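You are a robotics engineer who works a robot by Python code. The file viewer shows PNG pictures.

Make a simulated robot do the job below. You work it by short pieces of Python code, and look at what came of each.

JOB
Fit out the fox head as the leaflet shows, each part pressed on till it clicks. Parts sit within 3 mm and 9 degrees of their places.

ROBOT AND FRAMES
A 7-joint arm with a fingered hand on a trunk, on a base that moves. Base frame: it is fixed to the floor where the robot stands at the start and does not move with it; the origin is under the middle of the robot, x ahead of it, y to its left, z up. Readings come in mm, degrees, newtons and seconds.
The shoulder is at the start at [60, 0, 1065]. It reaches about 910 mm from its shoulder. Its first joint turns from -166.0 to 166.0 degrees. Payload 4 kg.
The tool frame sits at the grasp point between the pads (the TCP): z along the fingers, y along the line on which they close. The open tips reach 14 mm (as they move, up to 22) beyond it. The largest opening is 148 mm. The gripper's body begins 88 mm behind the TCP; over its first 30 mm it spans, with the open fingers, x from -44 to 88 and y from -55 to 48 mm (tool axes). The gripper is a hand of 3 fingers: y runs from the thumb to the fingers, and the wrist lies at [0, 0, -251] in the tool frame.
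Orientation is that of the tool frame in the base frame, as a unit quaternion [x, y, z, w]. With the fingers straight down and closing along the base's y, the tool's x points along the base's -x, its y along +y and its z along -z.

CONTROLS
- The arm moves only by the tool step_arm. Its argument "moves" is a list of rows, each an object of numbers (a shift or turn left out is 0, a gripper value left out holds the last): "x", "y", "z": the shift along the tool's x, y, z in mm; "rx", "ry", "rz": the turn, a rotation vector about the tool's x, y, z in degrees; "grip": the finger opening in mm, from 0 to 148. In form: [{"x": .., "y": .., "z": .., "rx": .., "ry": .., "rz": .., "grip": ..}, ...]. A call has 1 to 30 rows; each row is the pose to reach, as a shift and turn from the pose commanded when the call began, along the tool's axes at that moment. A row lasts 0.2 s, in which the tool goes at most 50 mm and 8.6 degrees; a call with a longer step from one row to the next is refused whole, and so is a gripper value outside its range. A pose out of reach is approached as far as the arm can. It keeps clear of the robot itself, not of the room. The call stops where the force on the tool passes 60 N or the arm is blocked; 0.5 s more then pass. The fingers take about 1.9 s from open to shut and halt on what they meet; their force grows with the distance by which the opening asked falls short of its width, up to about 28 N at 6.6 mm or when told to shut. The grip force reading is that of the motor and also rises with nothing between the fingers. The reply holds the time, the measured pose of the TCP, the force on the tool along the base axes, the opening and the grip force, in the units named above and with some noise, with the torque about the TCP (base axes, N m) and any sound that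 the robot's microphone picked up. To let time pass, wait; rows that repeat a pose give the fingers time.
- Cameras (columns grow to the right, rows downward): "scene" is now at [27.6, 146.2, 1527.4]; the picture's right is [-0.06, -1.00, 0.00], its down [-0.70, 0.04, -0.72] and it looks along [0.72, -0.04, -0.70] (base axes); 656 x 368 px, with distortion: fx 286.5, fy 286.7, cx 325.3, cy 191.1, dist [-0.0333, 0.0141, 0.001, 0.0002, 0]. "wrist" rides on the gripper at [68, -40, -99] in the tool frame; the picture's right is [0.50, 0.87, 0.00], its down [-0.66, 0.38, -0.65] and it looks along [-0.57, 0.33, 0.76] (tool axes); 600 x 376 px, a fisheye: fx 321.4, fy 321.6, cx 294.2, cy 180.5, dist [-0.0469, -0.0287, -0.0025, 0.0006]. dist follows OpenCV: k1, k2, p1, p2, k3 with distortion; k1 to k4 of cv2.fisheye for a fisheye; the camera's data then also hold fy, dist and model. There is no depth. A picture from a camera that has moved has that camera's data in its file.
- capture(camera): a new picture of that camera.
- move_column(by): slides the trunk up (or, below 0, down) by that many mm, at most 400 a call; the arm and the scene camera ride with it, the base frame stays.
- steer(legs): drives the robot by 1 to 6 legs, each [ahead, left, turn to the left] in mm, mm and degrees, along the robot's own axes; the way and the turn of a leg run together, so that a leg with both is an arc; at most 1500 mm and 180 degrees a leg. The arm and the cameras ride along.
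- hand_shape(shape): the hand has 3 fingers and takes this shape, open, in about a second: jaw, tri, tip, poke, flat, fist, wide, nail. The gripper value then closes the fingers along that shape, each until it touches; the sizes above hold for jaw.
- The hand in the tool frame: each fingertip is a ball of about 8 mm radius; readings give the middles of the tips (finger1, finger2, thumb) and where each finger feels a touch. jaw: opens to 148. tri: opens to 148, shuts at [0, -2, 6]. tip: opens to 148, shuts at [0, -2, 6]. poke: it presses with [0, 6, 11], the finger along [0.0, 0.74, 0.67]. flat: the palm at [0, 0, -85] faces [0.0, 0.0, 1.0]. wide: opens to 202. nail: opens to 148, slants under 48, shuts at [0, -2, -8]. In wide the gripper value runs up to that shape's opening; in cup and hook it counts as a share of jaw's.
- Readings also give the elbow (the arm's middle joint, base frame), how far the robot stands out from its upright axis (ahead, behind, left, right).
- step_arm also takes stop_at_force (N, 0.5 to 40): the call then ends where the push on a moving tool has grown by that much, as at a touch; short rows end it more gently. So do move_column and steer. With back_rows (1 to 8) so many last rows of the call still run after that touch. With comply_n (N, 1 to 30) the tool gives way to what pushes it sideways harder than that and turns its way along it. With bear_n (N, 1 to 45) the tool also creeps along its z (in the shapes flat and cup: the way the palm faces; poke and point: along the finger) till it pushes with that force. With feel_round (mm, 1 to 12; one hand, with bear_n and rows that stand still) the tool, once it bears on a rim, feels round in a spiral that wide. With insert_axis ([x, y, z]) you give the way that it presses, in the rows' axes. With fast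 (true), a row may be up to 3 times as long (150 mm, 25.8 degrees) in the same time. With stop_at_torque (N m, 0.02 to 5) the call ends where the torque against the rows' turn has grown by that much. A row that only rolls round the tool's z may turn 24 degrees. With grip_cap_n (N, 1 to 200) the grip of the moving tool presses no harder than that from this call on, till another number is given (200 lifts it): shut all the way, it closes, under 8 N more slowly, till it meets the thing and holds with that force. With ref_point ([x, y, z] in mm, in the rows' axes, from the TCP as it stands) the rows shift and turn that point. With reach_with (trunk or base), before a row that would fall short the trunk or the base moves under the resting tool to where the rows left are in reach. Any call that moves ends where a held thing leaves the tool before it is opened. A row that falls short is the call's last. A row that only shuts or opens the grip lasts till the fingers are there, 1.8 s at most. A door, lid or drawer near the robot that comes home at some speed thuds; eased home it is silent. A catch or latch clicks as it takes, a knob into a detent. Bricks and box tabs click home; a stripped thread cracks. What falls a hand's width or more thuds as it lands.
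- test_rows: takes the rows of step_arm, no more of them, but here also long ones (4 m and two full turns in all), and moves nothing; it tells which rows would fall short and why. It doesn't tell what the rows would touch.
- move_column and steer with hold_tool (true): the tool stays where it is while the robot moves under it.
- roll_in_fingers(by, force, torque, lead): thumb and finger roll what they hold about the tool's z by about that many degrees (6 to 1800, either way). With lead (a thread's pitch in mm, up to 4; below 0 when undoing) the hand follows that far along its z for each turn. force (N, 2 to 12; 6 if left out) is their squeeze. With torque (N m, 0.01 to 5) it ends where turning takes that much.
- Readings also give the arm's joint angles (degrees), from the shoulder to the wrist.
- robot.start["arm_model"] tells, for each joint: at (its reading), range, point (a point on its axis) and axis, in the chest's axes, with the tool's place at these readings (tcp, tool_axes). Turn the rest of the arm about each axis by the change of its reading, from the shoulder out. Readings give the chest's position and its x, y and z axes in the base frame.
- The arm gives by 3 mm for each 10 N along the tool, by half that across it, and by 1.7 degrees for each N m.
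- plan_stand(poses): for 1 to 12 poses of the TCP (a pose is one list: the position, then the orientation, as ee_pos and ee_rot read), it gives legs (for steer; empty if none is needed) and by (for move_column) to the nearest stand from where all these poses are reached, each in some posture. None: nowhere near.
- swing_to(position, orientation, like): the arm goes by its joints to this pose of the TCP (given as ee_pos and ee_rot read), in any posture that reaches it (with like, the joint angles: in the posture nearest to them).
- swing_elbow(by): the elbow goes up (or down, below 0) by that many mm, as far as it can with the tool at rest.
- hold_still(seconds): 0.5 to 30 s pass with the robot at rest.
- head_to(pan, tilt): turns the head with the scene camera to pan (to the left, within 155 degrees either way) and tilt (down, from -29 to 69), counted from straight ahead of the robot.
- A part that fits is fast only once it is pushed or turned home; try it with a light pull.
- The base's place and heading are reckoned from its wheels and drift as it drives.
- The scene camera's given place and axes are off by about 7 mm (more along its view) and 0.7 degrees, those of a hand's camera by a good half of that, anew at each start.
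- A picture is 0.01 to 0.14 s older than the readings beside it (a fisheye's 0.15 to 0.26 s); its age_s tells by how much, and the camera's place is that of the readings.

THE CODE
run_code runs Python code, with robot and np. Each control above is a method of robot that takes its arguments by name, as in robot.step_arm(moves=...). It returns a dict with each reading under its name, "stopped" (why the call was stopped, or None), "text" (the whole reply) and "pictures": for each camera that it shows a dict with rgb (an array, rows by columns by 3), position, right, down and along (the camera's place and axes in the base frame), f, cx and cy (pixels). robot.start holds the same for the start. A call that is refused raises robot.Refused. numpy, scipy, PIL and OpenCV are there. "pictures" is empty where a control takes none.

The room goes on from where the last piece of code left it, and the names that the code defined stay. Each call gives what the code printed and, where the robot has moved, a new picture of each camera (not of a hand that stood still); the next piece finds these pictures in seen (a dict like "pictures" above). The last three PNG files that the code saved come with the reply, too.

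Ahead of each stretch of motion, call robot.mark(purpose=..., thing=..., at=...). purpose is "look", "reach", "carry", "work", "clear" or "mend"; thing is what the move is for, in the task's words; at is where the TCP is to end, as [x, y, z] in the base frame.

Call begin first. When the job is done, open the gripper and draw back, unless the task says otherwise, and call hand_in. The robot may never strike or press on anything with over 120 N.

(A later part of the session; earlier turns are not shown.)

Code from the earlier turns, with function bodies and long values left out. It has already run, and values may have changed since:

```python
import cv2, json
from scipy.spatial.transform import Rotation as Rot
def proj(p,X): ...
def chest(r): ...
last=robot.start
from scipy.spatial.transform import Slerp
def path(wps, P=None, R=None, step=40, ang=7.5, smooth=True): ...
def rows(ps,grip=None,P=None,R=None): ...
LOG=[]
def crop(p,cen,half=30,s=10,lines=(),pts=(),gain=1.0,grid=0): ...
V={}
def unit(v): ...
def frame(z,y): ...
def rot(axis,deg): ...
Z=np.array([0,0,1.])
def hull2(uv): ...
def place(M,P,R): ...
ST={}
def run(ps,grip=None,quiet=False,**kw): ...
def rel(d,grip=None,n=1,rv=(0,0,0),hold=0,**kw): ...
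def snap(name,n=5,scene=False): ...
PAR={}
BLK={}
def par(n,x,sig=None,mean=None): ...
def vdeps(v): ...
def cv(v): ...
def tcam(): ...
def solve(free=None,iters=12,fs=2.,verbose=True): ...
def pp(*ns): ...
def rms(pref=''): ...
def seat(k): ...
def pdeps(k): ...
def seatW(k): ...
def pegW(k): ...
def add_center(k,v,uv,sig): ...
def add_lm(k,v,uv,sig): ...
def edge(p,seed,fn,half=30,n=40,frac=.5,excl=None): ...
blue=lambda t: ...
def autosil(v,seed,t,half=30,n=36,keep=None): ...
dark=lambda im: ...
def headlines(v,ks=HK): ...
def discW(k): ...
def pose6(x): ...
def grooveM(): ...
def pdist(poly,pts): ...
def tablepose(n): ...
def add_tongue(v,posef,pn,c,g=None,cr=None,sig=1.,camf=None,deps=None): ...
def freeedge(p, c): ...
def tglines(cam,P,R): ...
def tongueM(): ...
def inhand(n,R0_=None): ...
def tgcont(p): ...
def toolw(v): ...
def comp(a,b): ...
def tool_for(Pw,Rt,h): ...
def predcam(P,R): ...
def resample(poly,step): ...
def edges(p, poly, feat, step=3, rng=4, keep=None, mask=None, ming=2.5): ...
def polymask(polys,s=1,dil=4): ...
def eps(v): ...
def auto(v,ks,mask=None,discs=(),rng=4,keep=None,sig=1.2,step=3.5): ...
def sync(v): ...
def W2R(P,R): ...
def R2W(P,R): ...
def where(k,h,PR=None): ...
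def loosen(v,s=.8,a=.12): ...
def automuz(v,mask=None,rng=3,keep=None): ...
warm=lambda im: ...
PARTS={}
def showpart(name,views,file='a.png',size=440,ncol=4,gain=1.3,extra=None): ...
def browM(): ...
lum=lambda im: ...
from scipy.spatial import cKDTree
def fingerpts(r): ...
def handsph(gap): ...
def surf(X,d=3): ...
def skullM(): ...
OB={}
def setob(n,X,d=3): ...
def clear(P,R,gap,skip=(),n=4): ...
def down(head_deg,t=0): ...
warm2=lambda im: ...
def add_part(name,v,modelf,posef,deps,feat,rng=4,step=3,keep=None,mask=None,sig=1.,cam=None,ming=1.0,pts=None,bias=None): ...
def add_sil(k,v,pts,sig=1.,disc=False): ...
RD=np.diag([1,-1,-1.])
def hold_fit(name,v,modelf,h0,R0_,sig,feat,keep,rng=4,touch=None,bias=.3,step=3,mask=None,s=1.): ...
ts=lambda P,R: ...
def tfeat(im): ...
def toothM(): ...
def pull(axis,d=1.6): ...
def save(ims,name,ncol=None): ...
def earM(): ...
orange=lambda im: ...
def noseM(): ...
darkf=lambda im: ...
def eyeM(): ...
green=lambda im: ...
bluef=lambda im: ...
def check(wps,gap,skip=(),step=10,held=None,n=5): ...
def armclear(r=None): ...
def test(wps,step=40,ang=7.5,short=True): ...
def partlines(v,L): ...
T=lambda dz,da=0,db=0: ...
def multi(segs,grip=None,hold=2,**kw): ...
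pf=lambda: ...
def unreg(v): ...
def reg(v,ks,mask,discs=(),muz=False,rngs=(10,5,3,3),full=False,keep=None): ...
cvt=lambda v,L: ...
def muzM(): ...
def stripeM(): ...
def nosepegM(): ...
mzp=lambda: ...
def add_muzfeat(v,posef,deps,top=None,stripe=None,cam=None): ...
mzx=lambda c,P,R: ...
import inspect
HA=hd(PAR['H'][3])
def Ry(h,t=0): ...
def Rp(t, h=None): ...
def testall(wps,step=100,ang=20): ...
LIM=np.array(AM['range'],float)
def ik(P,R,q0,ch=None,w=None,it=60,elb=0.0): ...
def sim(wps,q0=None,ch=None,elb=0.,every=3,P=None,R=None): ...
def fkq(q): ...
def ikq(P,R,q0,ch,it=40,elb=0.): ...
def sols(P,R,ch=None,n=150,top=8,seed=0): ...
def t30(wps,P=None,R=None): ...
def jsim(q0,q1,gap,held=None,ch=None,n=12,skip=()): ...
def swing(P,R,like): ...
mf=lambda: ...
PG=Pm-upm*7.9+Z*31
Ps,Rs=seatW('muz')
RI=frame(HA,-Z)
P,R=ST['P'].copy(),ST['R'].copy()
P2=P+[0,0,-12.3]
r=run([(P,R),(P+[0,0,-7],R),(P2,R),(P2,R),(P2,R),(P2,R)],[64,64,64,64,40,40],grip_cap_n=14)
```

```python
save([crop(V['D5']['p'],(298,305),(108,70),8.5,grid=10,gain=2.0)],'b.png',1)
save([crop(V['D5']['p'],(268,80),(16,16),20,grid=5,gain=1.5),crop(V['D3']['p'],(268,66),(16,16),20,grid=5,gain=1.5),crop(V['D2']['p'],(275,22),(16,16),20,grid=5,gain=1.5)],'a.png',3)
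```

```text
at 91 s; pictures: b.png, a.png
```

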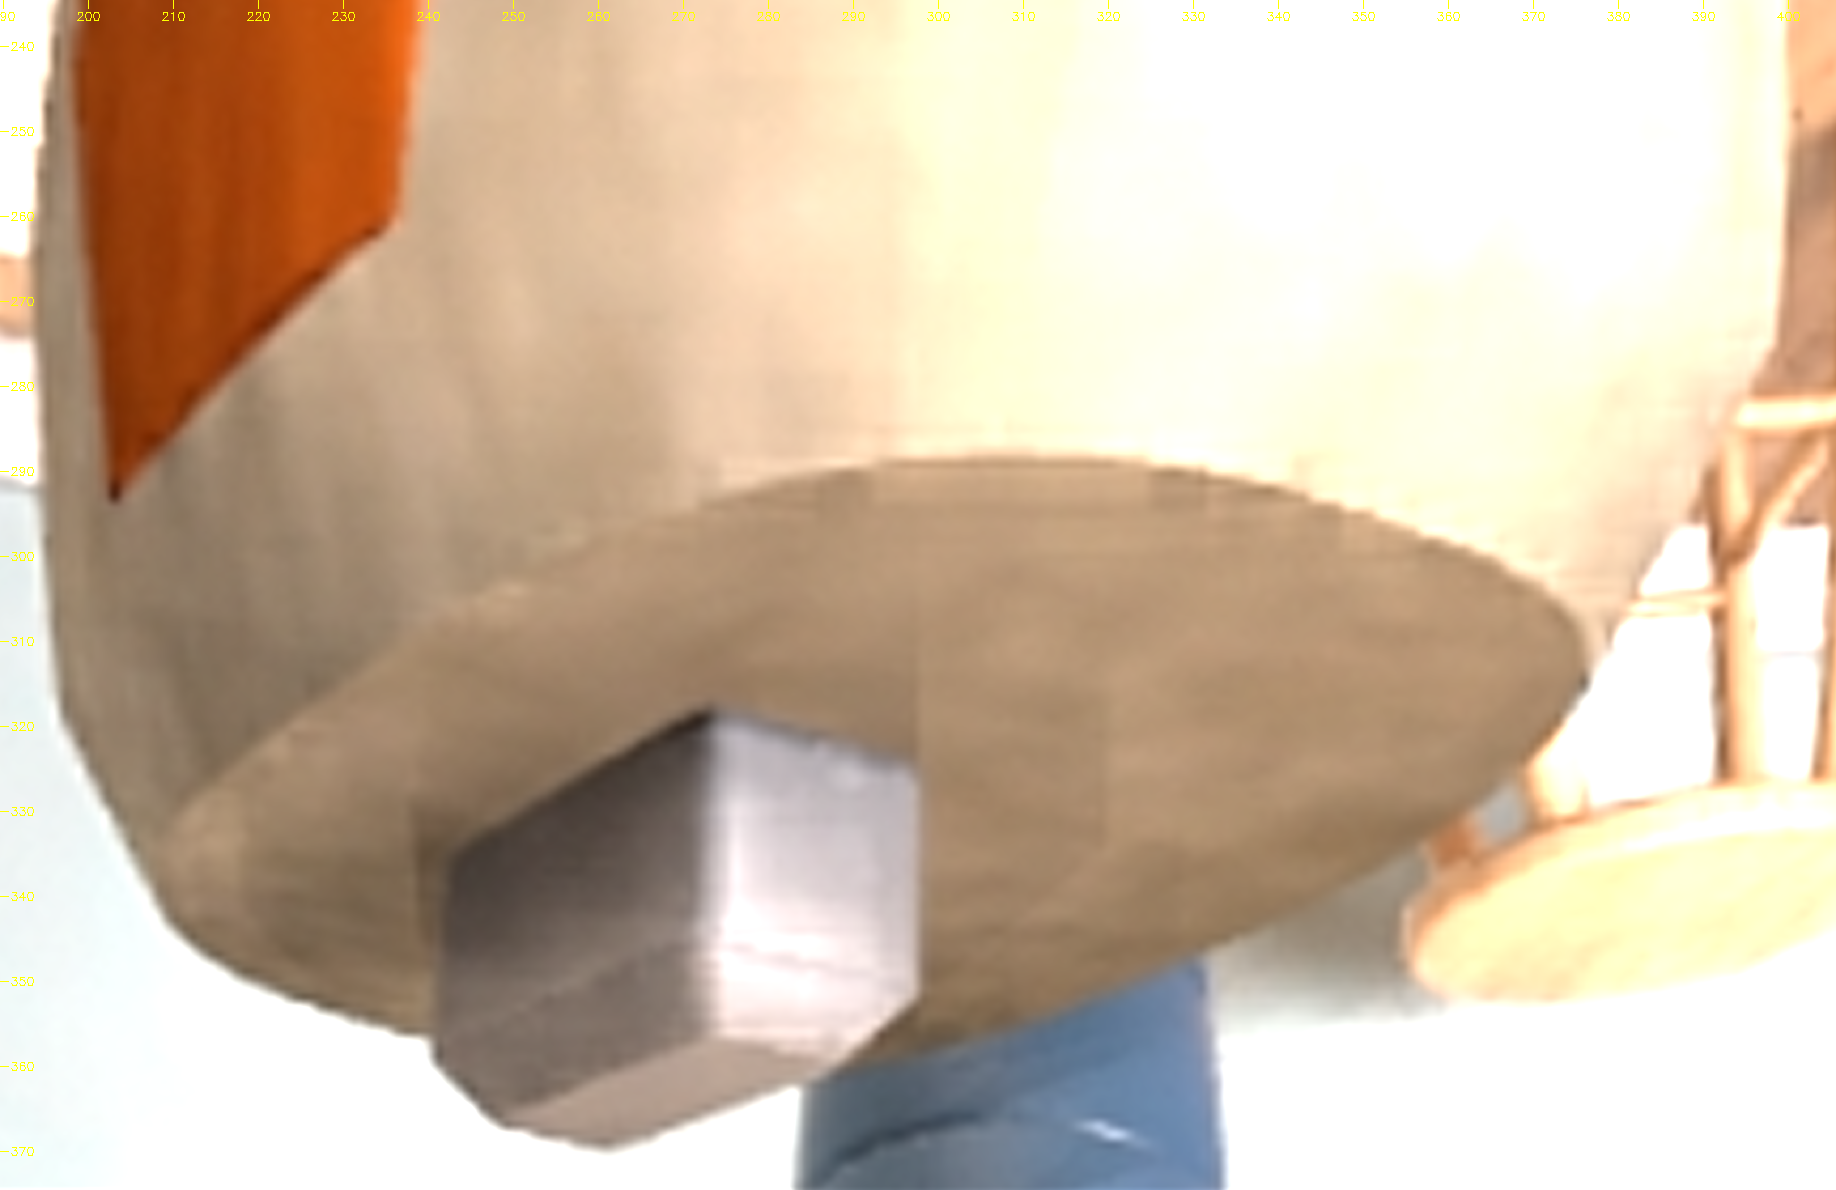

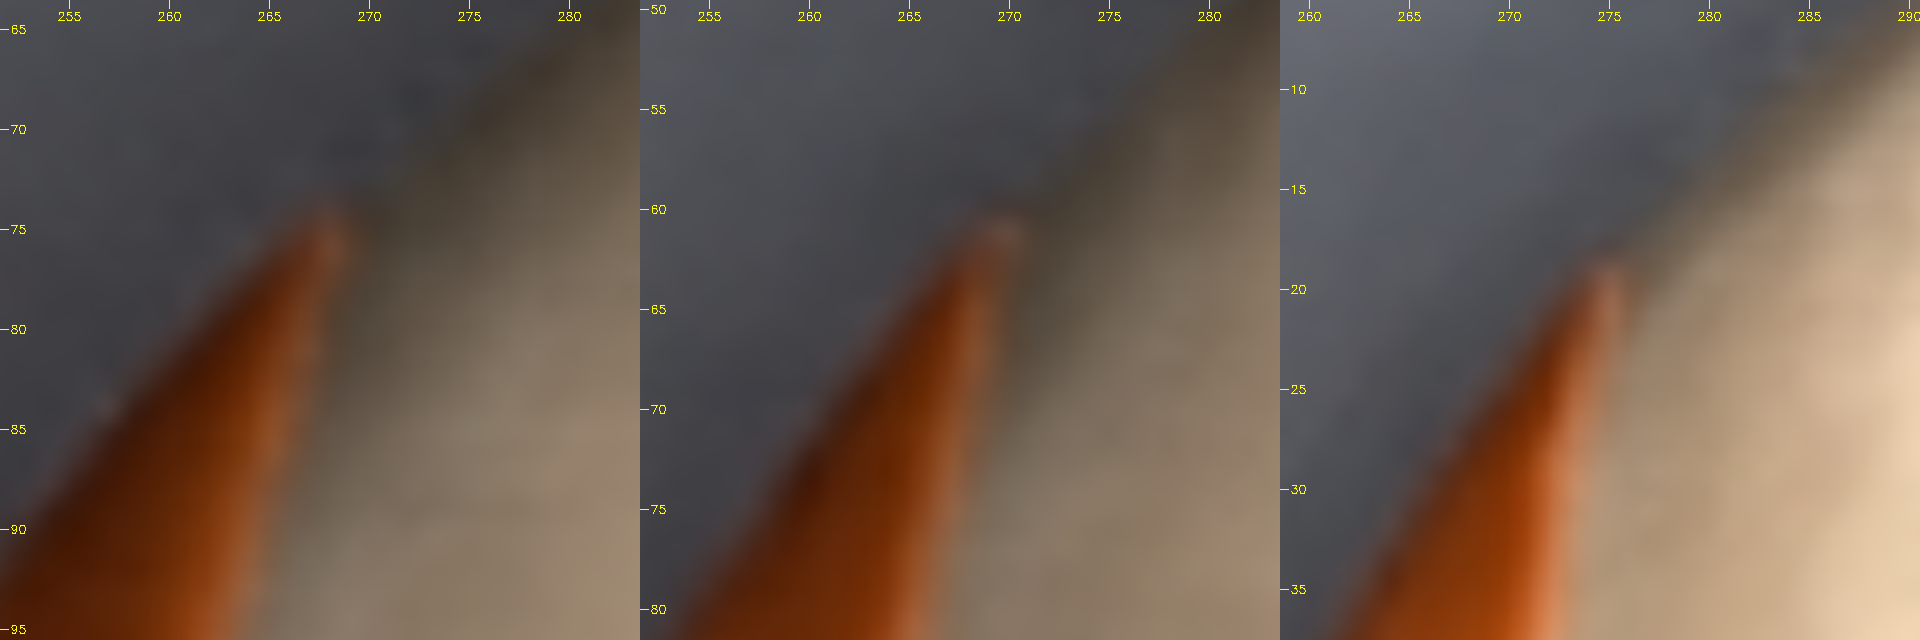

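```python
def add_pts(key,camf,deps,modelf,posef,d,sig=.7):
    ix=list(d);q=np.array([d[i] for i in ix],float)
    BLK[key]=(deps,lambda:(proj(camf(),place(modelf()[ix],*posef()))-q).ravel()/sig)
add_muzfeat('D3',mf,['mz1'],top=[(320,233.4),(340,235.5),(360,242.3),(372,249.8),(378.5,259),(376,270),(366,281.5),(345,299),(325,312.5),(305,320),(300,236),(283,242),(260,258),(243,275),(233,287)],stripe={0:(222.5,257.3),1:(251,218.8),3:(270,60.5)})
add_pts('npk_D3',lambda:cv('D3'),vdeps('D3')+['mz1','mzP','mzM'],nosepegM,mf,{0:(286.5,269),1:(309.5,275),3:(259,293.5),4:(286.5,293.5),5:(310,300),7:(259,314.5),8:(287.5,304.5),9:(301,308),10:(278,323.8),11:(265.5,320.5)},1.)
par('hD5',[0,-10,19,0,0,0],[4,4,4,5,5,5]);hf5=lambda:inhand('hD5',RD)
add_muzfeat('D5',hf5,['hD5'],top=[(310,288.2),(330,289.8),(350,294.8),(367,302.2),(375,309),(376.5,315),(370,323),(358,333),(340,342.5),(320,351),(300,358),(290,290),(273,293.5),(250,302.5),(230,314.5),(213,327.5),(209,336),(212,344.5),(225,352.3)],stripe={0:(203,293.7),1:(236.2,261),3:(268.3,74)},cam=tcam)
add_pts('npk_D5',tcam,['w','hD5','mzP','mzM'],nosepegM,hf5,{0:(273.5,317.8),1:(297.8,324.5),3:(242.3,335.5),4:(272.5,345),5:(297.8,351.5),7:(240.3,358.5),8:(272.7,356.5),9:(288.5,359.5),10:(261.5,369.7),11:(248.3,366.7)},1.)
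FR=['mz1','mzM','mzS','mzP','vD1','vD2','vD3','hD5','vC1','vW1','vW3','vW4','vW0']
solve(FR)
for rng in(6,4):
    add_part('mz1','D3',muzM,mf,['mz1','mzM'],warm2,rng=rng,step=6,keep=lambda x,y:y<118 or (x<260 and y<190))
    add_part('mzh','D5',muzM,hf5,['hD5','mzM'],warm2,rng=rng,step=6,keep=lambda x,y:y<98 or (x>350 and 105<y<155),cam=tcam)
    solve(FR)
add_part('mz1b','D3',muzM,mf,['mz1','mzM'],None,pts=[(393,160),(395.5,190),(396.5,222),(389,246),(212.3,215),(212.3,240),(214.5,265),(217,284),(224,297),(233,309),(246,316)])
add_part('mzhb','D5',muzM,hf5,['hD5','mzM'],None,pts=[(398,200),(400,240),(399,275),(388,295),(194,265),(194.5,295),(196.8,318),(203,331)],cam=tcam)
solve(FR)
pp('mz1','mzM','mzS','mzP','vD3','hD5');rms('mz');rms('p_mz');rms('np')
P3,R3=toolw('D3');print('D3 inhand',R3.T@(mf()[0]-P3),np.degrees(Rot.from_matrix(R3.T@mf()[1]@RD).as_rotvec()))
save([crop(V['D3']['p'],(300,195),(110,180),4,[hull2(proj(cv('D3'),place(muzM(),*mf())))[0]]+mzx(cv('D3'),*mf()),PARTS['mz1','D3'][3],gain=1.3),crop(V['D5']['p'],(300,195),(110,180),4,[hull2(proj(tcam(),place(muzM(),*hf5())))[0]]+mzx(tcam(),*hf5()),PARTS['mzh','D5'][3],gain=1.3)],'a.png',2)
```

```text
cost 248.1 iters 5 N 87
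cost 281.5 iters 9 N 87
cost 281.2 iters 2 N 87
cost 309.2 iters 4 N 87
mz1 [490.38 401.71 -98.35] +- [0.24 0.14 0.17]
mzM [45.01 44.75 41.66 36.8  32.   24.15 23.14 23.33 22.27 20.74 19.68 15.17 -0.06 -0.62 -1.71 -2.75 -2.91 80.64  2.6 ] +- [0.16 0.28 0.34 0.39 0.32 0.11 0.22 0.34 0.4  0.36 0.2  0.08 0.29 0.3  0.3  0.26 0.24 0.18 0.03]
mzS [ 9.55 15.45 71.57 21.09 21.31  0.47] +- [0.1  0.23 0.21 0.18 0.26 0.41]
mzP [ 1.11 14.56  6.63  8.56  1.98] +- [0.23 0.15 0.1  0.1  0.09]
vD3 [-0.59 -0.63 -0.75  0.02 -0.05 -0.03] +- [0.2  0.2  0.22 0.07 0.07 0.07]
hD5 [-2.61 -7.58 18.08 -1.8  -0.68  5.34] +- [0.17 0.25 0.2  0.12 0.12 0.29]
{'mzSm': 0.9, 'mzT_W0': 0.8, 'mzT_W1': 0.5, 'mzS_W1': 0.6, 'mzT_W3': 0.6, 'mzS_W3': 0.4, 'mzT_W4': 0.5, 'mzS_W4': 0.5, 'mzT_C1': 0.4, 'mzS_C1': 0.4, 'mzT_D2': 0.5, 'mzS_D2': 0.5, 'mzT_D1': 0.4, 'mzS_D1': 0.5, 'mzT_D3': 0.8, 'mzS_D3': 0.3, 'mzT_D5': 0.5, 'mzS_D5': 0.5}
{'p_mz1_W0': 0.6, 'p_mz1_W1': 0.9, 'p_mz1_W3': 0.8, 'p_mz1_W4': 1.2, 'p_mz1_C1': 0.9, 'p_mz1_S0': 0.5, 'p_mz1_SA1': 0.5, 'p_mz1_D1': 0.4, 'p_mz1_D2': 0.4, 'p_mz1_D3': 0.4, 'p_mzh_D5': 0.6, 'p_mz1b_D3': 0.7, 'p_mzhb_D5': 1.3}
{'npc_W0': 1.2, 'npc_S0': 0.7, 'npc_SA1': 0.8, 'np_top_D2': 0.5, 'npk_D3': 0.7, 'npk_D5': 0.6}
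D3 inhand [-0.37 -6.59 31.47] [-0.2   0.07  1.06]
at 91 s; pictures: a.png
```

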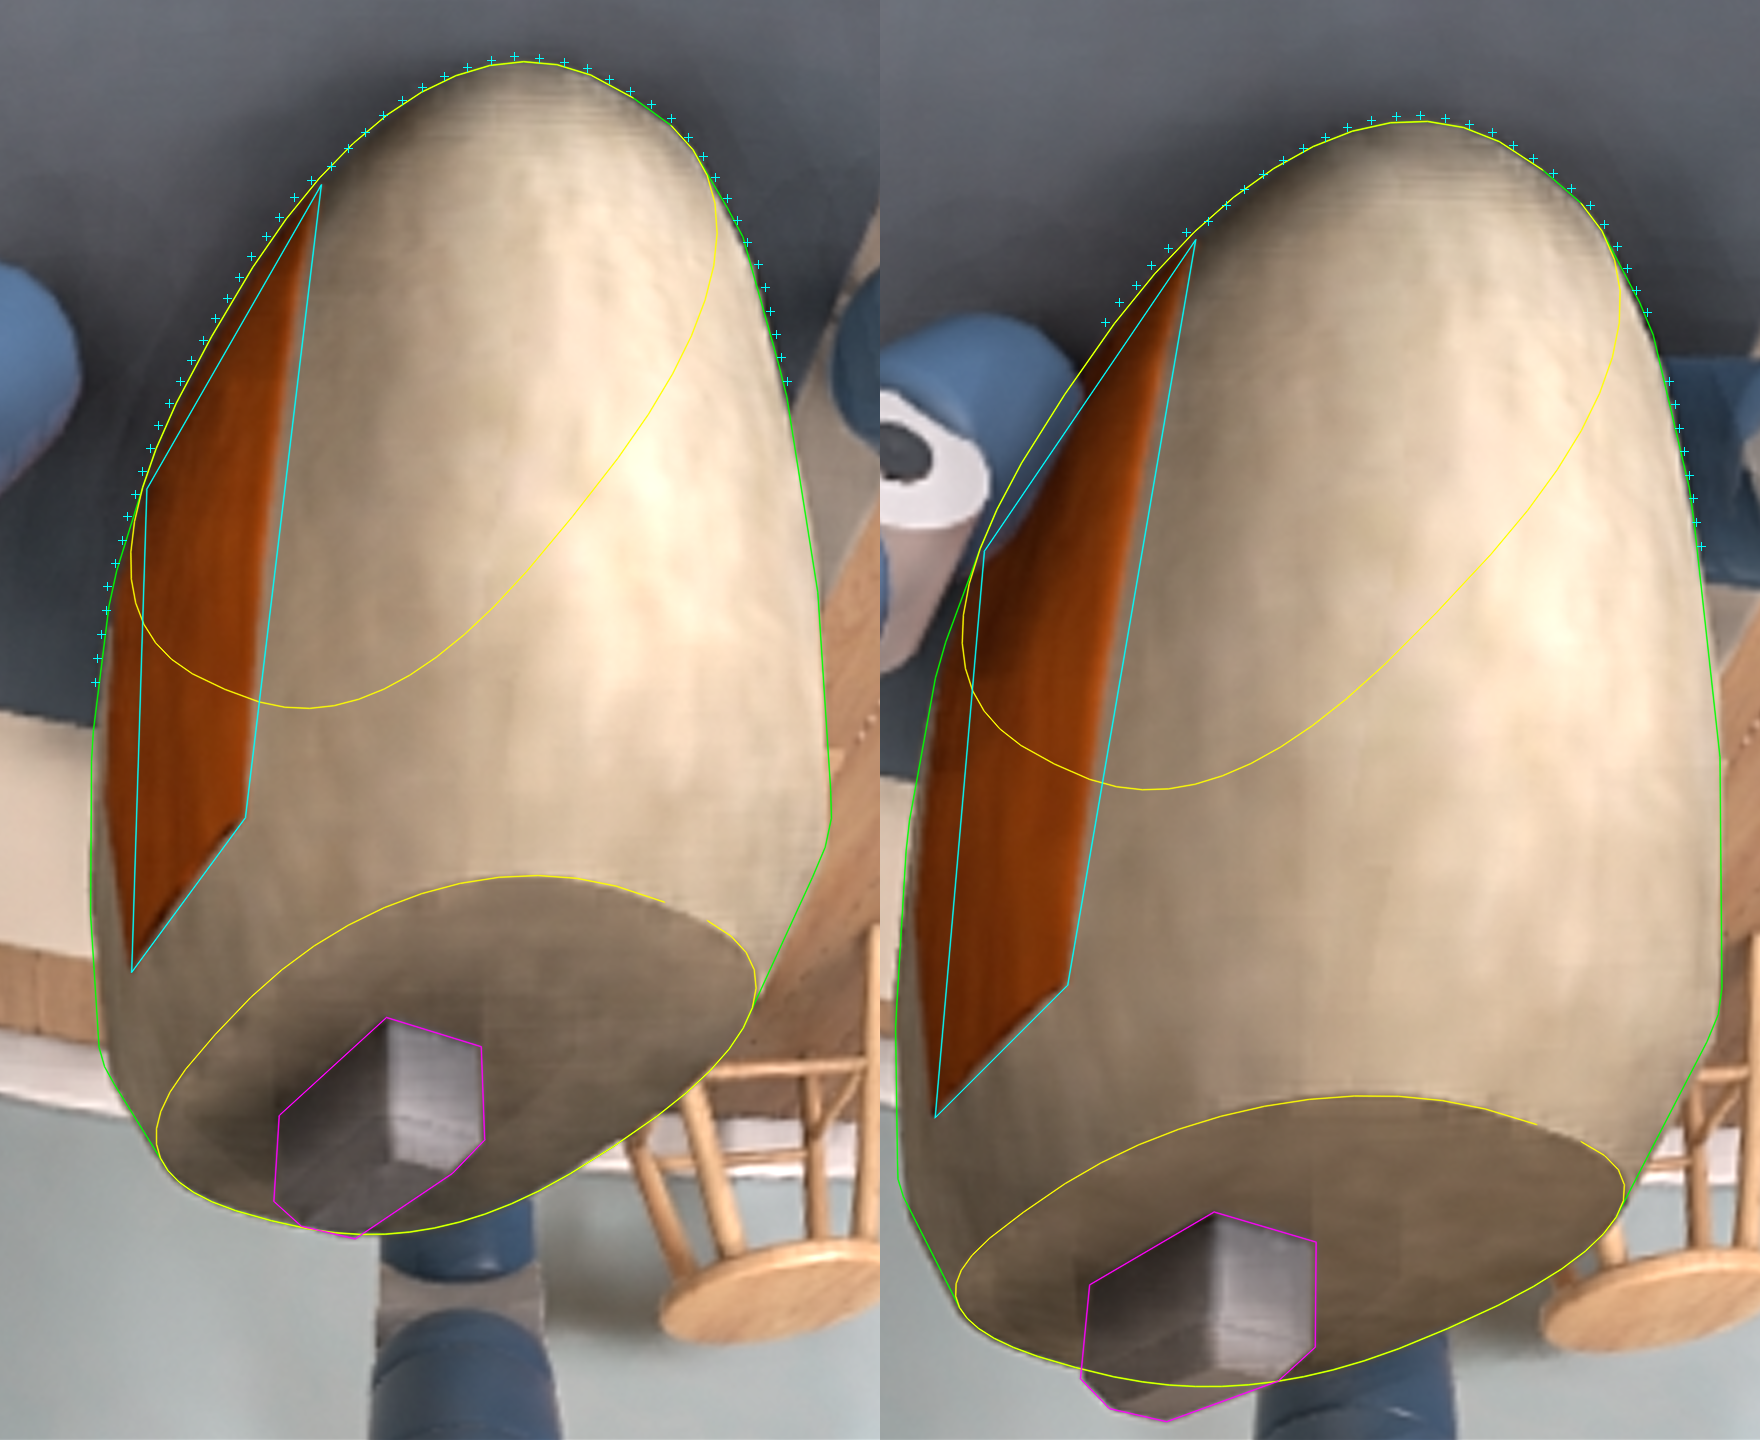

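```python
P,R=ST['P'].copy(),ST['R'].copy()
Pp,Rp_=comp((P,R),hf5());upm=unit(Rp_[:,1]*[1,1,0])
R2=frame(-Z,-upm);P2=Pp-upm*7.3;P2[2]=P[2]
print(P,P2,np.degrees(Rot.from_matrix(R2@R.T).as_rotvec()))
robot.mark(purpose='mend',thing='muzzle',at=P2.tolist())
r=run([(P,R),(P2,R2),(P2,R2),(P2,R2)],[72,72,72,72])
snap('D6',6)
save([crop(V['D6']['p'],(298,305),(108,70),8.5,grid=10,gain=2.0)],'b.png',1)
save([crop(V['D6']['p'],(268,80),(16,16),20,grid=5,gain=1.5)],'a.png',1)
```

```text
[483.2  403.13 826.9 ] [483.99 406.36 826.9 ] [ 0.    0.21 -5.33]
{'stopped': None, 'ee_pos': [485.5, 406.2, 826.7], 'ee_rot': [-0.625, 0.781, -0.001, 0.0], 'ft_force': [-0.3, -0.5, 0.3], 'ft_torque': [-0.02, -0.03, 0.05], 'finger_gap': 72.6, 'gripper_force': 0.1, 'joint angles': [-47.9, 31.8, -4.4, 116.0, 4.3, 32.4, -117.7], 'elbow': [358.9, 248.2, 1332.1]}
['mean force: [-0.09, 0.0, -0.34]', "joints allow a turn about the tool's z of: [340.0, -110.0]"]
err [1.22 0.32 0.22] [-0.05  0.03 -0.27] tips [[37.9, 21.6, 6.1], [-37.9, 21.8, 5.3], [-0.5, -43.9, 6.1]]
at 93 s; pictures: scene, wrist, b.png, a.png
```

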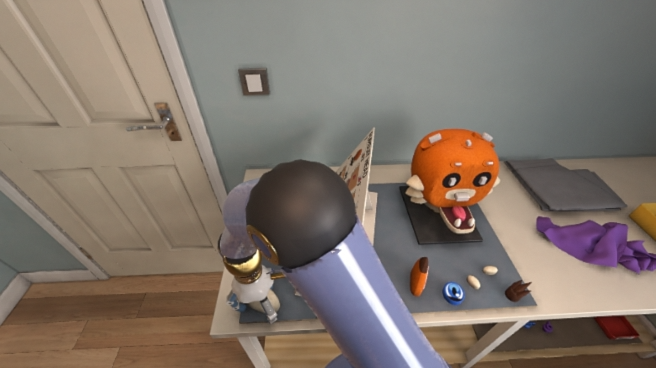

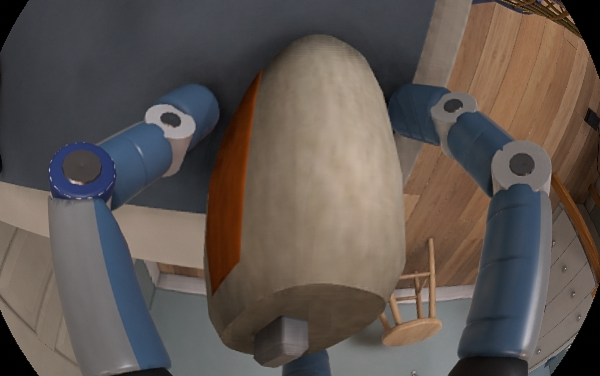

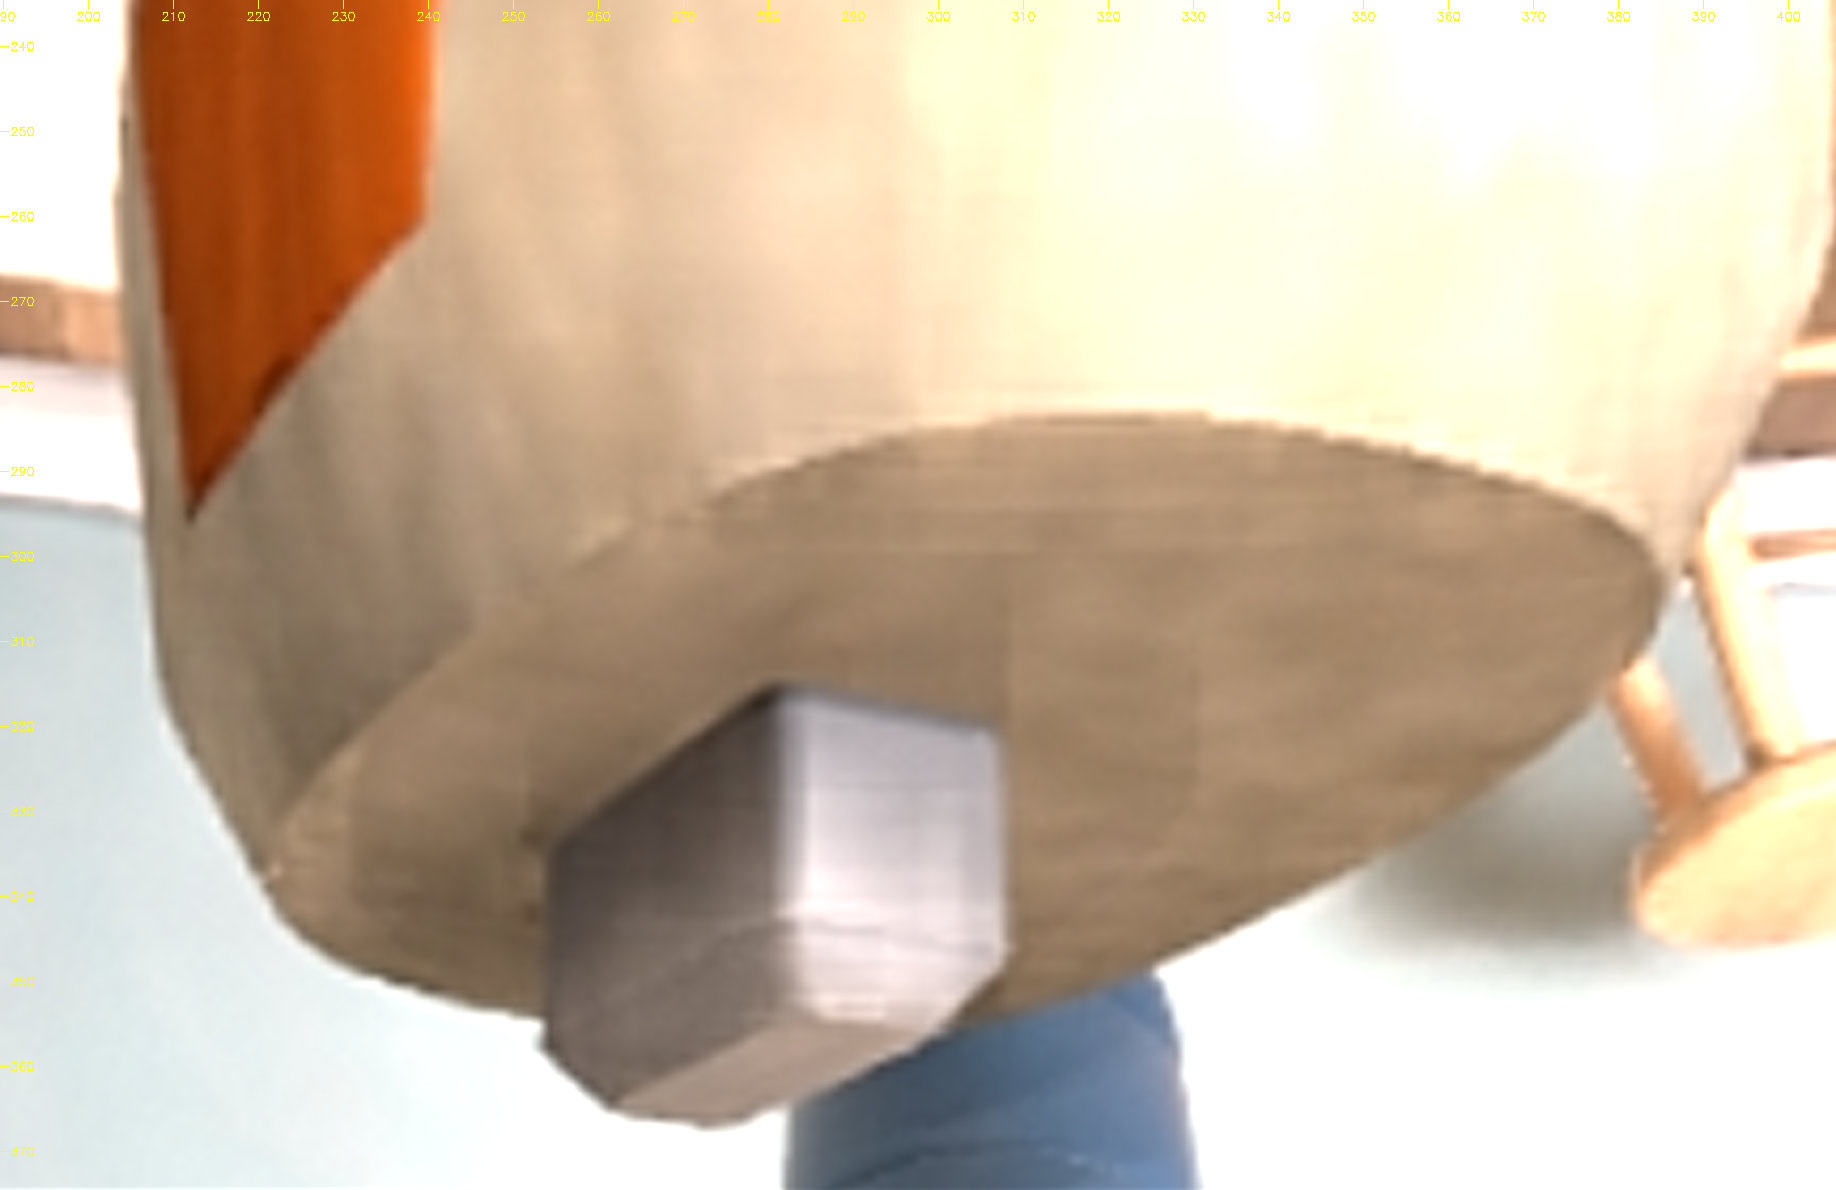

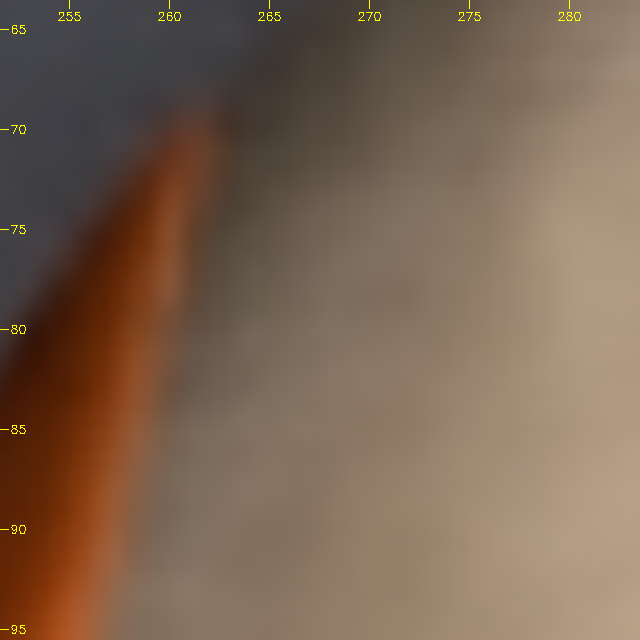

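```python
def mzfit(v,top,stripe,peg,x0=(0,-7,19,0,0,0),keep=lambda x,y:y<85):
    n='h'+v;par(n,x0,[4,4,4,5,5,5]);hf=lambda:inhand(n,RD)
    add_muzfeat(v,hf,[n],top=top,stripe=stripe,cam=tcam)
    add_pts('npk_'+v,tcam,['w',n,'mzP','mzM'],nosepegM,hf,peg,1.)
    solve([n],verbose=False)
    if keep:
        for rng in(5,3):
            add_part('mzh',v,muzM,hf,[n,'mzM'],warm2,rng=rng,step=6,keep=keep,cam=tcam);solve([n],verbose=False)
    pp(n);print({k:round(float(np.sqrt(np.mean(np.asarray(b[1]())**2))),1) for k,b in BLK.items() if k.endswith('_'+v)})
    return hf
hf6=mzfit('D6',[(325,283.2),(345,285.3),(365,291),(378,296.8),(384.8,304),(383.5,310),(377,318),(365,326.5),(350,335.7),(335,343.7),(320,350),(305,284),(288,288),(273,293.5),(250,306),(232,320.5),(222.5,332),(223,342),(230,348.3),(243,352.3)],{0:(212,296.5),1:(239.2,261),3:(262,68.7)},{0:(281.7,315),1:(307.3,319.7),3:(254,334.7),4:(282.5,342.5),5:(308,347),7:(253,357.3),8:(284.7,354.3),9:(300,355.3),10:(273.5,367.2),11:(261,365)})
solve(FR+['hD6']);pp('hD5','hD6','mzM','mzP')
P3,R3=toolw('D3');print('D3 inhand',R3.T@(mf()[0]-P3),np.degrees(Rot.from_matrix(R3.T@mf()[1]@RD).as_rotvec()))
```

```text
hD6 [ 0.18 -8.57 18.82  0.31  0.05 -0.01] +- [0.1  0.15 0.08 0.11 0.1  0.29]
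{'mzT_D6': 0.8, 'mzS_D6': 1.0, 'npk_D6': 0.7, 'p_mzh_D6': 0.6}
cost 341.7 iters 6 N 93
hD5 [-2.65 -7.5  18.06 -1.81 -0.7   5.4 ] +- [0.16 0.22 0.19 0.12 0.12 0.29]
hD6 [ 0.15 -8.49 18.79  0.29  0.02  0.04] +- [0.17 0.22 0.19 0.13 0.12 0.32]
mzM [45.02 44.67 41.61 36.73 31.9  24.11 23.18 23.21 22.16 20.67 19.65 15.14 -0.01 -0.56 -1.66 -2.71 -2.85 80.62  2.62] +- [0.16 0.29 0.33 0.39 0.31 0.1  0.19 0.35 0.4  0.36 0.2  0.07 0.27 0.27 0.28 0.24 0.21 0.17 0.03]
mzP [ 1.15 14.56  6.55  8.54  1.99] +- [0.2  0.14 0.09 0.08 0.07]
D3 inhand [-0.39 -6.53 31.46] [-0.2   0.06  1.12]
at 93 s; pictures: none, as the robot has not moved
```

```python
r=rel([0,0,0],grip=40,n=1,hold=1,grip_cap_n=6)
print(r['touch'])
snap('D7',6)
def track(v0,v1,pts,win=21):
    g=lambda v:np.clip(cv2.cvtColor(V[v]['p']['rgbf'],cv2.COLOR_RGB2GRAY),0,255).astype(np.uint8)
    p=np.array(pts,np.float32).reshape(-1,1,2);q,st,er=cv2.calcOpticalFlowPyrLK(g(v0),g(v1),p,None,winSize=(win,win),maxLevel=2,criteria=(3,50,.001))
    return q.reshape(-1,2),er.ravel()
K6=[(212,296.5),(239.2,261),(262,68.7),(281.7,315),(307.3,319.7),(284.7,354.3),(378,296.8),(318,35)]
q,e=track('D6','D7',K6);print(q-K6,e)
```

```text
{'stopped': None, 'ee_pos': [485.5, 406.2, 826.5], 'ee_rot': [-0.625, 0.781, 0.0, -0.001], 'ft_force': [-0.3, 0.5, -0.5], 'ft_torque': [-0.01, -0.01, 0.01], 'finger_gap': 54.6, 'gripper_force': 6.2, 'joint angles': [-47.9, 31.8, -4.3, 116.0, 4.3, 32.4, -117.7], 'elbow': [358.9, 248.2, 1332.1]}
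['mean force: [0.03, -0.05, 0.33]', 'touch: [[26.6, 11.7, 5.2], [-27.8, 10.7, 5.4], [0.3, -30.3, 5.8]]', "joints allow a turn about the tool's z of: [340.0, -110.0]"]
err [ 0.73  0.2  -0.06] [-0.01  0.01 -0.08] tips [[28.6, 17.1, 5.4], [-27.6, 17.5, 4.1], [0.0, -35.8, 6.4]]
[[26.6, 11.7, 5.2], [-27.8, 10.7, 5.4], [0.3, -30.3, 5.8]]
[[ 0.46  0.3 ]
 [ 1.24  2.09]
 [ 3.45 -0.21]
 [ 0.53  1.9 ]
 [ 0.94  1.71]
 [-0.41  2.27]
 [ 0.74  3.14]
 [ 1.48  1.36]] [3.7  2.86 2.82 3.55 3.58 4.97 4.43 4.43]
at 95 s; pictures: scene, wrist
```

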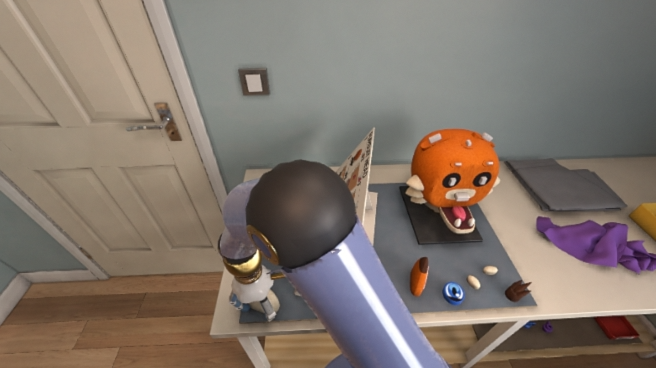

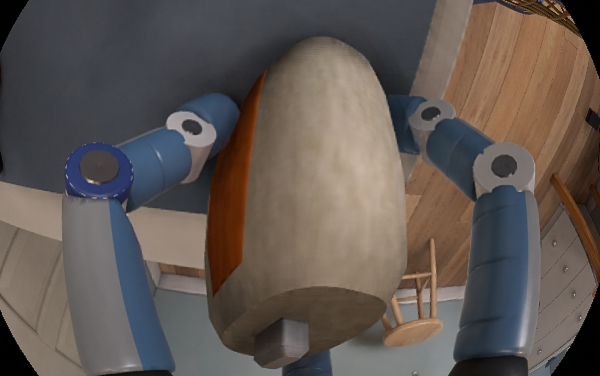

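```python
def trackfit(v0,v1,h0,X,R0_=RD,win=21,sig=.6):
    # X: model points of the held part that are good corners in view v0
    p0=proj(tcam(),place(X,*inhand(h0,R0_)));q,e=track(v0,v1,p0,win);n='h'+v1;par(n,PAR[h0].copy(),[3,3,3,4,4,4])
    BLK['trk_'+v1]=([n],lambda:(proj(tcam(),place(X,*inhand(n,R0_)))-q).ravel()/sig);solve([n],verbose=False);pp(n);rms('trk_'+v1);return lambda:inhand(n,R0_)
MZK=np.vstack([stripeM()[[0,1,3]],nosepegM()[[0,1,5,8,9]],muzM()[-48:][[44]]])
hf7=trackfit('D6','D7','hD6',MZK)
if 'muzzle' in OB: del OB['muzzle']
def toolfor(seatpose,h): # tool pose that puts the held part (pose h in the tool) at seatpose
    R=seatpose[1]@h[1].T;return seatpose[0]-R@h[0],R
def mzseat():
    Ps,Rs=seatW('muz');return Ps,Rs@rot(Z,180)
print(mzseat())
PI,RI=toolfor(mzseat(),hf7());print(PI,RI)
held=place(surf(muzM(),6),*hf7())
for d in(40,34,30,26,22,18,12,6,0):
    print(d,clear(PI-HA*d,RI,52.4,('peg_muz','peg_thL','peg_thR','peg_tongue'),5))
PU=ST['P']+[0,-10,0];PU[2]=1110
qU=ikq(PU,ST['R'],last['joint angles'],chest(last))[0];print(qU)
PP=PI-HA*70+Z*45
qP=ikq(PP,RI,[56,39,-1,134,123,87,6],chest(last))[0];print(qP)
jsim(qU,qP,55,held,n=15)
```

```text
hD7 [ 0.89 -7.62 18.36 -0.24  0.52  0.19] +- [0.32 0.29 0.14 0.22 0.24 0.53]
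{'trk_D7': 0.6}
(array([ 787.52, -102.93,  964.04]), array([[ 0.16,  0.  , -0.99],
       [-0.99, -0.  , -0.16],
       [-0.  ,  1.  ,  0.  ]]))
[ 769.3  -105.14  956.34] [[ 0.17  0.    0.99]
 [-0.99 -0.    0.17]
 [ 0.   -1.    0.  ]]
40 [(-4.5, 'toothR', 'f10'), (-2.8, 'toothL', 'f20'), (11.3, 'jaw', 'f11'), (14.3, 'tongue', 'f10'), (43.6, 'skull', 'f10')]
34 [(-3.3, 'toothR', 'f10'), (-1.7, 'toothL', 'f20'), (10.2, 'jaw', 'f11'), (12.5, 'tongue', 'f10'), (37.6, 'skull', 'f10')]
30 [(-2.4, 'toothR', 'f10'), (-0.9, 'toothL', 'f20'), (9.7, 'jaw', 'f11'), (11.6, 'tongue', 'f10'), (33.6, 'skull', 'f10')]
26 [(-1.6, 'toothR', 'f10'), (-0.2, 'toothL', 'f20'), (9.1, 'jaw', 'f11'), (10.9, 'tongue', 'f10'), (29.6, 'skull', 'f10')]
22 [(-0.3, 'toothR', 'f10'), (0.9, 'toothL', 'f20'), (8.3, 'jaw', 'f11'), (10.5, 'tongue', 'f10'), (25.6, 'skull', 'f10')]
18 [(1.7, 'toothR', 'f11'), (2.9, 'toothL', 'f20'), (7.5, 'jaw', 'f11'), (10.2, 'tongue', 'f10'), (21.6, 'skull', 'f10')]
12 [(3.8, 'toothR', 'f11'), (4.9, 'toothL', 'f21'), (7.1, 'jaw', 'f21'), (9.9, 'tongue', 'f10'), (15.7, 'skull', 'f10')]
6 [(6.3, 'toothR', 'f11'), (6.4, 'jaw', 'f11'), (7.3, 'toothL', 'f21'), (9.7, 'skull', 'f10'), (10.1, 'tongue', 'f10')]
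0 [(3.7, 'skull', 'f10'), (5.8, 'jaw', 'f11'), (8.1, 'toothR', 'f12'), (9.0, 'toothL', 'f22'), (10.6, 'tongue', 'f10')]
[ -49.59    7.4    -6.79   94.87    0.89   77.81 -115.52]
[ 55.88  36.39  -1.02 134.35 122.5   85.74   7.95]
0.0 [ 485.  397. 1110.] z [-0. -0. -1.] [ 285.  142. 1393.] (176.8, 'leaflet', 'cam') (213, 'leaflet', 'upper') (160, 'leaflet')
0.07 [ 486.  379. 1083.] z [-0.17  0.04 -0.99] [ 300.  145. 1390.] (137.7, 'leaflet', 'cam') (209, 'leaflet', 'upper') (135, 'leaflet')
0.14 [ 488.  366. 1063.] z [-0.31  0.12 -0.94] [ 317.  145. 1387.] (111.4, 'leaflet', 'cam') (206, 'leaflet', 'upper') (122, 'leaflet')
0.21 [ 493.  356. 1050.] z [-0.42  0.25 -0.87] [ 334.  141. 1383.] (85.5, 'leaflet', 'th1') (174, 'leaflet', 'fore') (112, 'leaflet')
0.29 [ 504.  348. 1043.] z [-0.47  0.4  -0.78] [ 352.  134. 1379.] (64.4, 'leaflet', 'th1') (127, 'leaflet', 'fore') (100, 'leaflet')
0.36 [ 522.  340. 1039.] z [-0.47  0.56 -0.68] [ 369.  123. 1374.] (52.5, 'leaflet', 'th1') (83, 'leaflet', 'fore') (87, 'leaflet')
0.43 [ 547.  328. 1039.] z [-0.4   0.72 -0.57] [ 385.  109. 1369.] (29.4, 'leaflet', 'body') (52, 'leaflet', 'fore') (68, 'leaflet')
0.5 [ 579.  308. 1041.] z [-0.28  0.85 -0.45] [ 399.   91. 1363.] (-3.7, 'leaflet', 'body') (48, 'leaflet', 'fore') (46, 'leaflet')
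0.57 [ 614.  280. 1043.] z [-0.1   0.94 -0.33] [ 410.   70. 1357.] (-9.5, 'leaflet', 'f22') (73, 'leaflet', 'fore') (21, 'leaflet')
0.64 [ 651.  239. 1045.] z [ 0.11  0.97 -0.23] [ 418.   46. 1351.] (-8.1, 'leaflet', 'f21') (109, 'peg_brL', 'fore') (1, 'leaflet')
0.71 [ 684.  186. 1043.] z [ 0.34  0.93 -0.14] [ 422.   20. 1344.] (-8.8, 'leaflet', 'f21') (103, 'ea2', 'fore') (0, 'leaflet')
0.79 [ 709.  122. 1039.] z [ 0.56  0.82 -0.07] [ 422.   -7. 1337.] (7.7, 'leaflet', 'th0') (103, 'ea2', 'fore') (1, 'leaflet')
0.86 [ 723.   47. 1031.] z [ 0.76  0.65 -0.02] [ 418.  -35. 1329.] (34.5, 'skull', 'f11') (117, 'ea2', 'fore') (49, 'skull')
0.93 [ 720.  -34. 1018.] z [0.9  0.43 0.  ] [ 409.  -63. 1322.] (21.5, 'peg_eyeL', 'f10') (120, 'tuft', 'fore') (17, 'peg_eyeL')
1.0 [ 700. -116. 1001.] z [0.99 0.17 0.  ] [ 396.  -91. 1314.] (37.5, 'toothR', 'f10') (118, 'tuft', 'fore') (48, 'toothR')
at 95 s; pictures: none, as the robot has not moved
```

```python
R0_=ST['R'].copy();P0=ST['P'].copy()
sl=Slerp([0,1],Rot.from_matrix([R0_,RI]));Rs_=lambda t:sl(t).as_matrix()
tail=[(PI-HA*70+Z*45,RI),(PI-HA*26+Z*4,RI),(PI,RI)]
C={'a':[(P0+[0,0,100],R0_),((515,350,1130),Rs_(.1)),((580,170,1160),Rs_(.3)),((650,-20,1110),Rs_(.7))],
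   'b':[(P0+[0,0,100],R0_),((530,350,1130),Rs_(.25)),((640,170,1170),Rs_(.6)),((690,-20,1120),Rs_(.9))],
   'c':[(P0+[0,0,100],R0_),((515,350,1130),Rs_(0)),((560,170,1150),Rs_(.05)),((620,-20,1110),Rs_(.3))],
   'd':[(P0+[0,0,100],R0_),((530,350,1130),rot(Z,-10)@Rs_(.15)),((620,170,1160),rot(Z,-30)@Rs_(.5)),((690,-20,1110),rot(Z,-20)@Rs_(.85))]}
for k,w in C.items():
    print(k);t30(w+tail)
def simq(wps,q0=None,elb=0.,every=2):
    q=np.array(last['joint angles'] if q0 is None else q0,float);ch=chest(last)
    for i,(p,r) in enumerate(path(wps,ST['P'],ST['R'],40,8)):
        q,e,el=ikq(p,r,q,ch,it=10,elb=elb)
        if i%every==0: print(i,np.round(p),np.round(q),round(e,1),np.round(el),'!!' if ((q<LIM[:,0])|(q>LIM[:,1])).any() else '')
simq(C['b']+tail,elb=.3)
```

```text
a
30 every row is in reach
b
30 would fall short: row 21, 22, 23, 24, 25, 26, 27, 28, 29, 30 (row 21: joint 4 at its end (1 is at the shoulder); short by 39.0 mm and 5.0 degrees; another posture of the arm reaches the last pose; with reach_with the robot looks for a place from which the rows are in reach)
c
30 every row is in reach
d
30 would fall short: row 21, 22, 23, 24, 25, 26, 27, 28, 29, 30 (row 21: joint 4 at its end (1 is at the shoulder); short by 6.0 mm and 1.0 degrees; another posture of the arm reaches the last pose; with reach_with the robot looks for a place from which the rows are in reach)
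0 [485. 407. 866.] [ -49.   27.   -5.  115.    4.   38. -117.] 0.0 [ 341.  230. 1349.] 
2 [489. 401. 942.] [ -50.   17.   -6.  113.    1.   49. -115.] 0.0 [ 313.  190. 1375.] 
4 [ 505.  382. 1016.] [ -53.    7.   -9.  113.   -9.   54. -111.] 0.0 [ 282.  144. 1393.] 
6 [ 521.  361. 1089.] [ -54.   -1.   -9.  110.  -17.   61. -109.] 0.0 [ 259.  103. 1401.] 
8 [ 548.  321. 1136.] [ -53.   -9.   -9.  113.  -27.   60. -110.] 0.0 [ 238.   60. 1402.] 
10 [ 588.  256. 1151.] [ -49.  -18.  -12.  123.  -39.   50. -111.] 0.0 [ 210.   15. 1396.] 
12 [ 627.  190. 1164.] [ -41.  -25.  -16.  131.  -53.   37. -111.] 0.0 [ 178.  -14. 1385.] 
14 [ 653.  120. 1157.] [-24. -27. -19. 141. -80.  14. -98.] 0.0 [ 142.   -1. 1379.] 
16 [ 672.   47. 1138.] [ -48.  -38.  -54.  148. -147.   22.  -56.] 0.0 [ 161. -101. 1342.] !!
18 [ 689.  -21. 1111.] [ -59.  -57.  -80.  147. -180.   28.  -55.] 0.0 [ 169. -194. 1255.] !!
20 [ 696.  -73. 1055.] [ -61.  -72.  -96.  143. -204.   25.  -54.] 0.0 [ 163. -237. 1165.] !!
22 [ 711. -110.  996.] [ -62.  -88. -105.  134. -226.   20.  -51.] 0.0 [ 163. -253. 1068.] !!
24 [ 769. -105.  956.] [ -75.  -88. -111.  124. -233.   27.  -44.] 0.0 [ 237. -262. 1063.] !!
at 95 s; pictures: scene, wrist
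```

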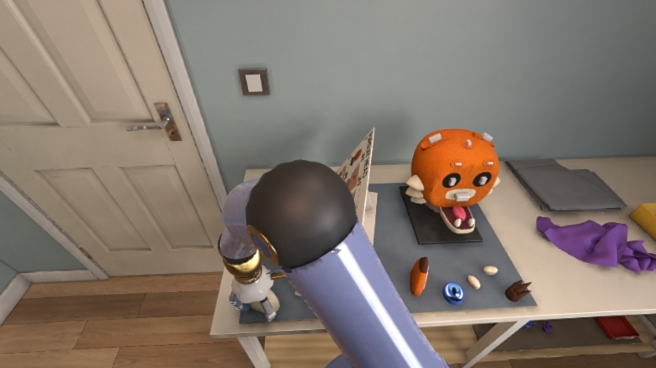

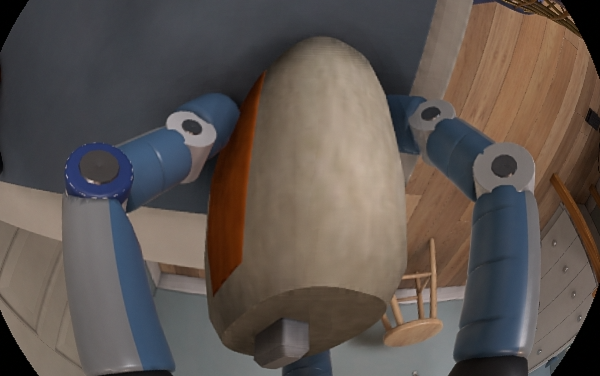

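```python
PP=PI-HA*62+Z*42
w=C['a']+[(PP,RI)]
print(check(w,54,held=held))
ps=path([(P0+[0,0,24],R0_)],P0,R0_,12,7.5,False)
ps+=path(w,*ps[-1],38,7.5);ps+=[ps[-1]]*2;print(len(ps))
t=robot.test_rows(moves=rows(ps,None,P0,R0_))['text'];print(t)
assert t.startswith('every') and check(w[1:],54,held=held,skip=())>2
robot.mark(purpose='carry',thing='muzzle',at=PI.tolist())
r=run(ps);print(r['touch']);armclear()
snap('D8',6,scene=True)
```

```text
88 [(13.9, 'mat', 'f20', 0), (33.5, 'toothR', 'f10', 87), (34.8, 'toothL', 'f20', 87), (43.2, 'Hpeg_muz', 'held', 87), (44.1, 'Hleaflet', 'held', 0)]
13.9
27
every row is in reach
fingertips at the last pose, as now bent (base frame): [[720.0, -143.0, 980.0], [710.0, -87.0, 980.0], [715.0, -114.0, 1033.0]]
87 [(13.6, 'mat', 'f10', 0), (33.5, 'toothR', 'f10', 86), (34.8, 'toothL', 'f20', 86), (42.0, 'Hleaflet', 'held', 0), (42.9, 'leaflet', 'cam', 0)]
{'stopped': None, 'ee_pos': [711.7, -113.8, 995.3], 'ee_rot': [0.541, -0.456, 0.456, -0.54], 'ft_force': [-1.1, -0.2, -1.3], 'ft_torque': [0.01, -0.01, -0.02], 'finger_gap': 55.1, 'gripper_force': 5.9, 'joint angles': [13.9, 50.4, -45.7, 133.1, -40.7, -108.9, -151.2], 'elbow': [512.9, 26.6, 1262.3]}
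['mean force: [0.45, -0.17, -0.55]', 'touch: [[26.1, 10.5, 5.0], [-27.0, 9.8, 5.6], [0.2, -31.1, 5.6]]', "joints allow a turn about the tool's z of: [350.0, -30.0]"]
err [ 3.11  1.43 -2.41] [0.24 0.3  0.07] tips [[28.9, 15.6, 4.9], [-28.7, 16.3, 4.9], [0.0, -35.8, 6.4]]
[[26.1, 10.5, 5.0], [-27.0, 9.8, 5.6], [0.2, -31.1, 5.6]]
elbow [ 513.38   26.48 1260.82] [(109, 'tuft', 'fore'), (131, 'leaflet', 'upper')]
at 101 s; pictures: scene, wrist
```

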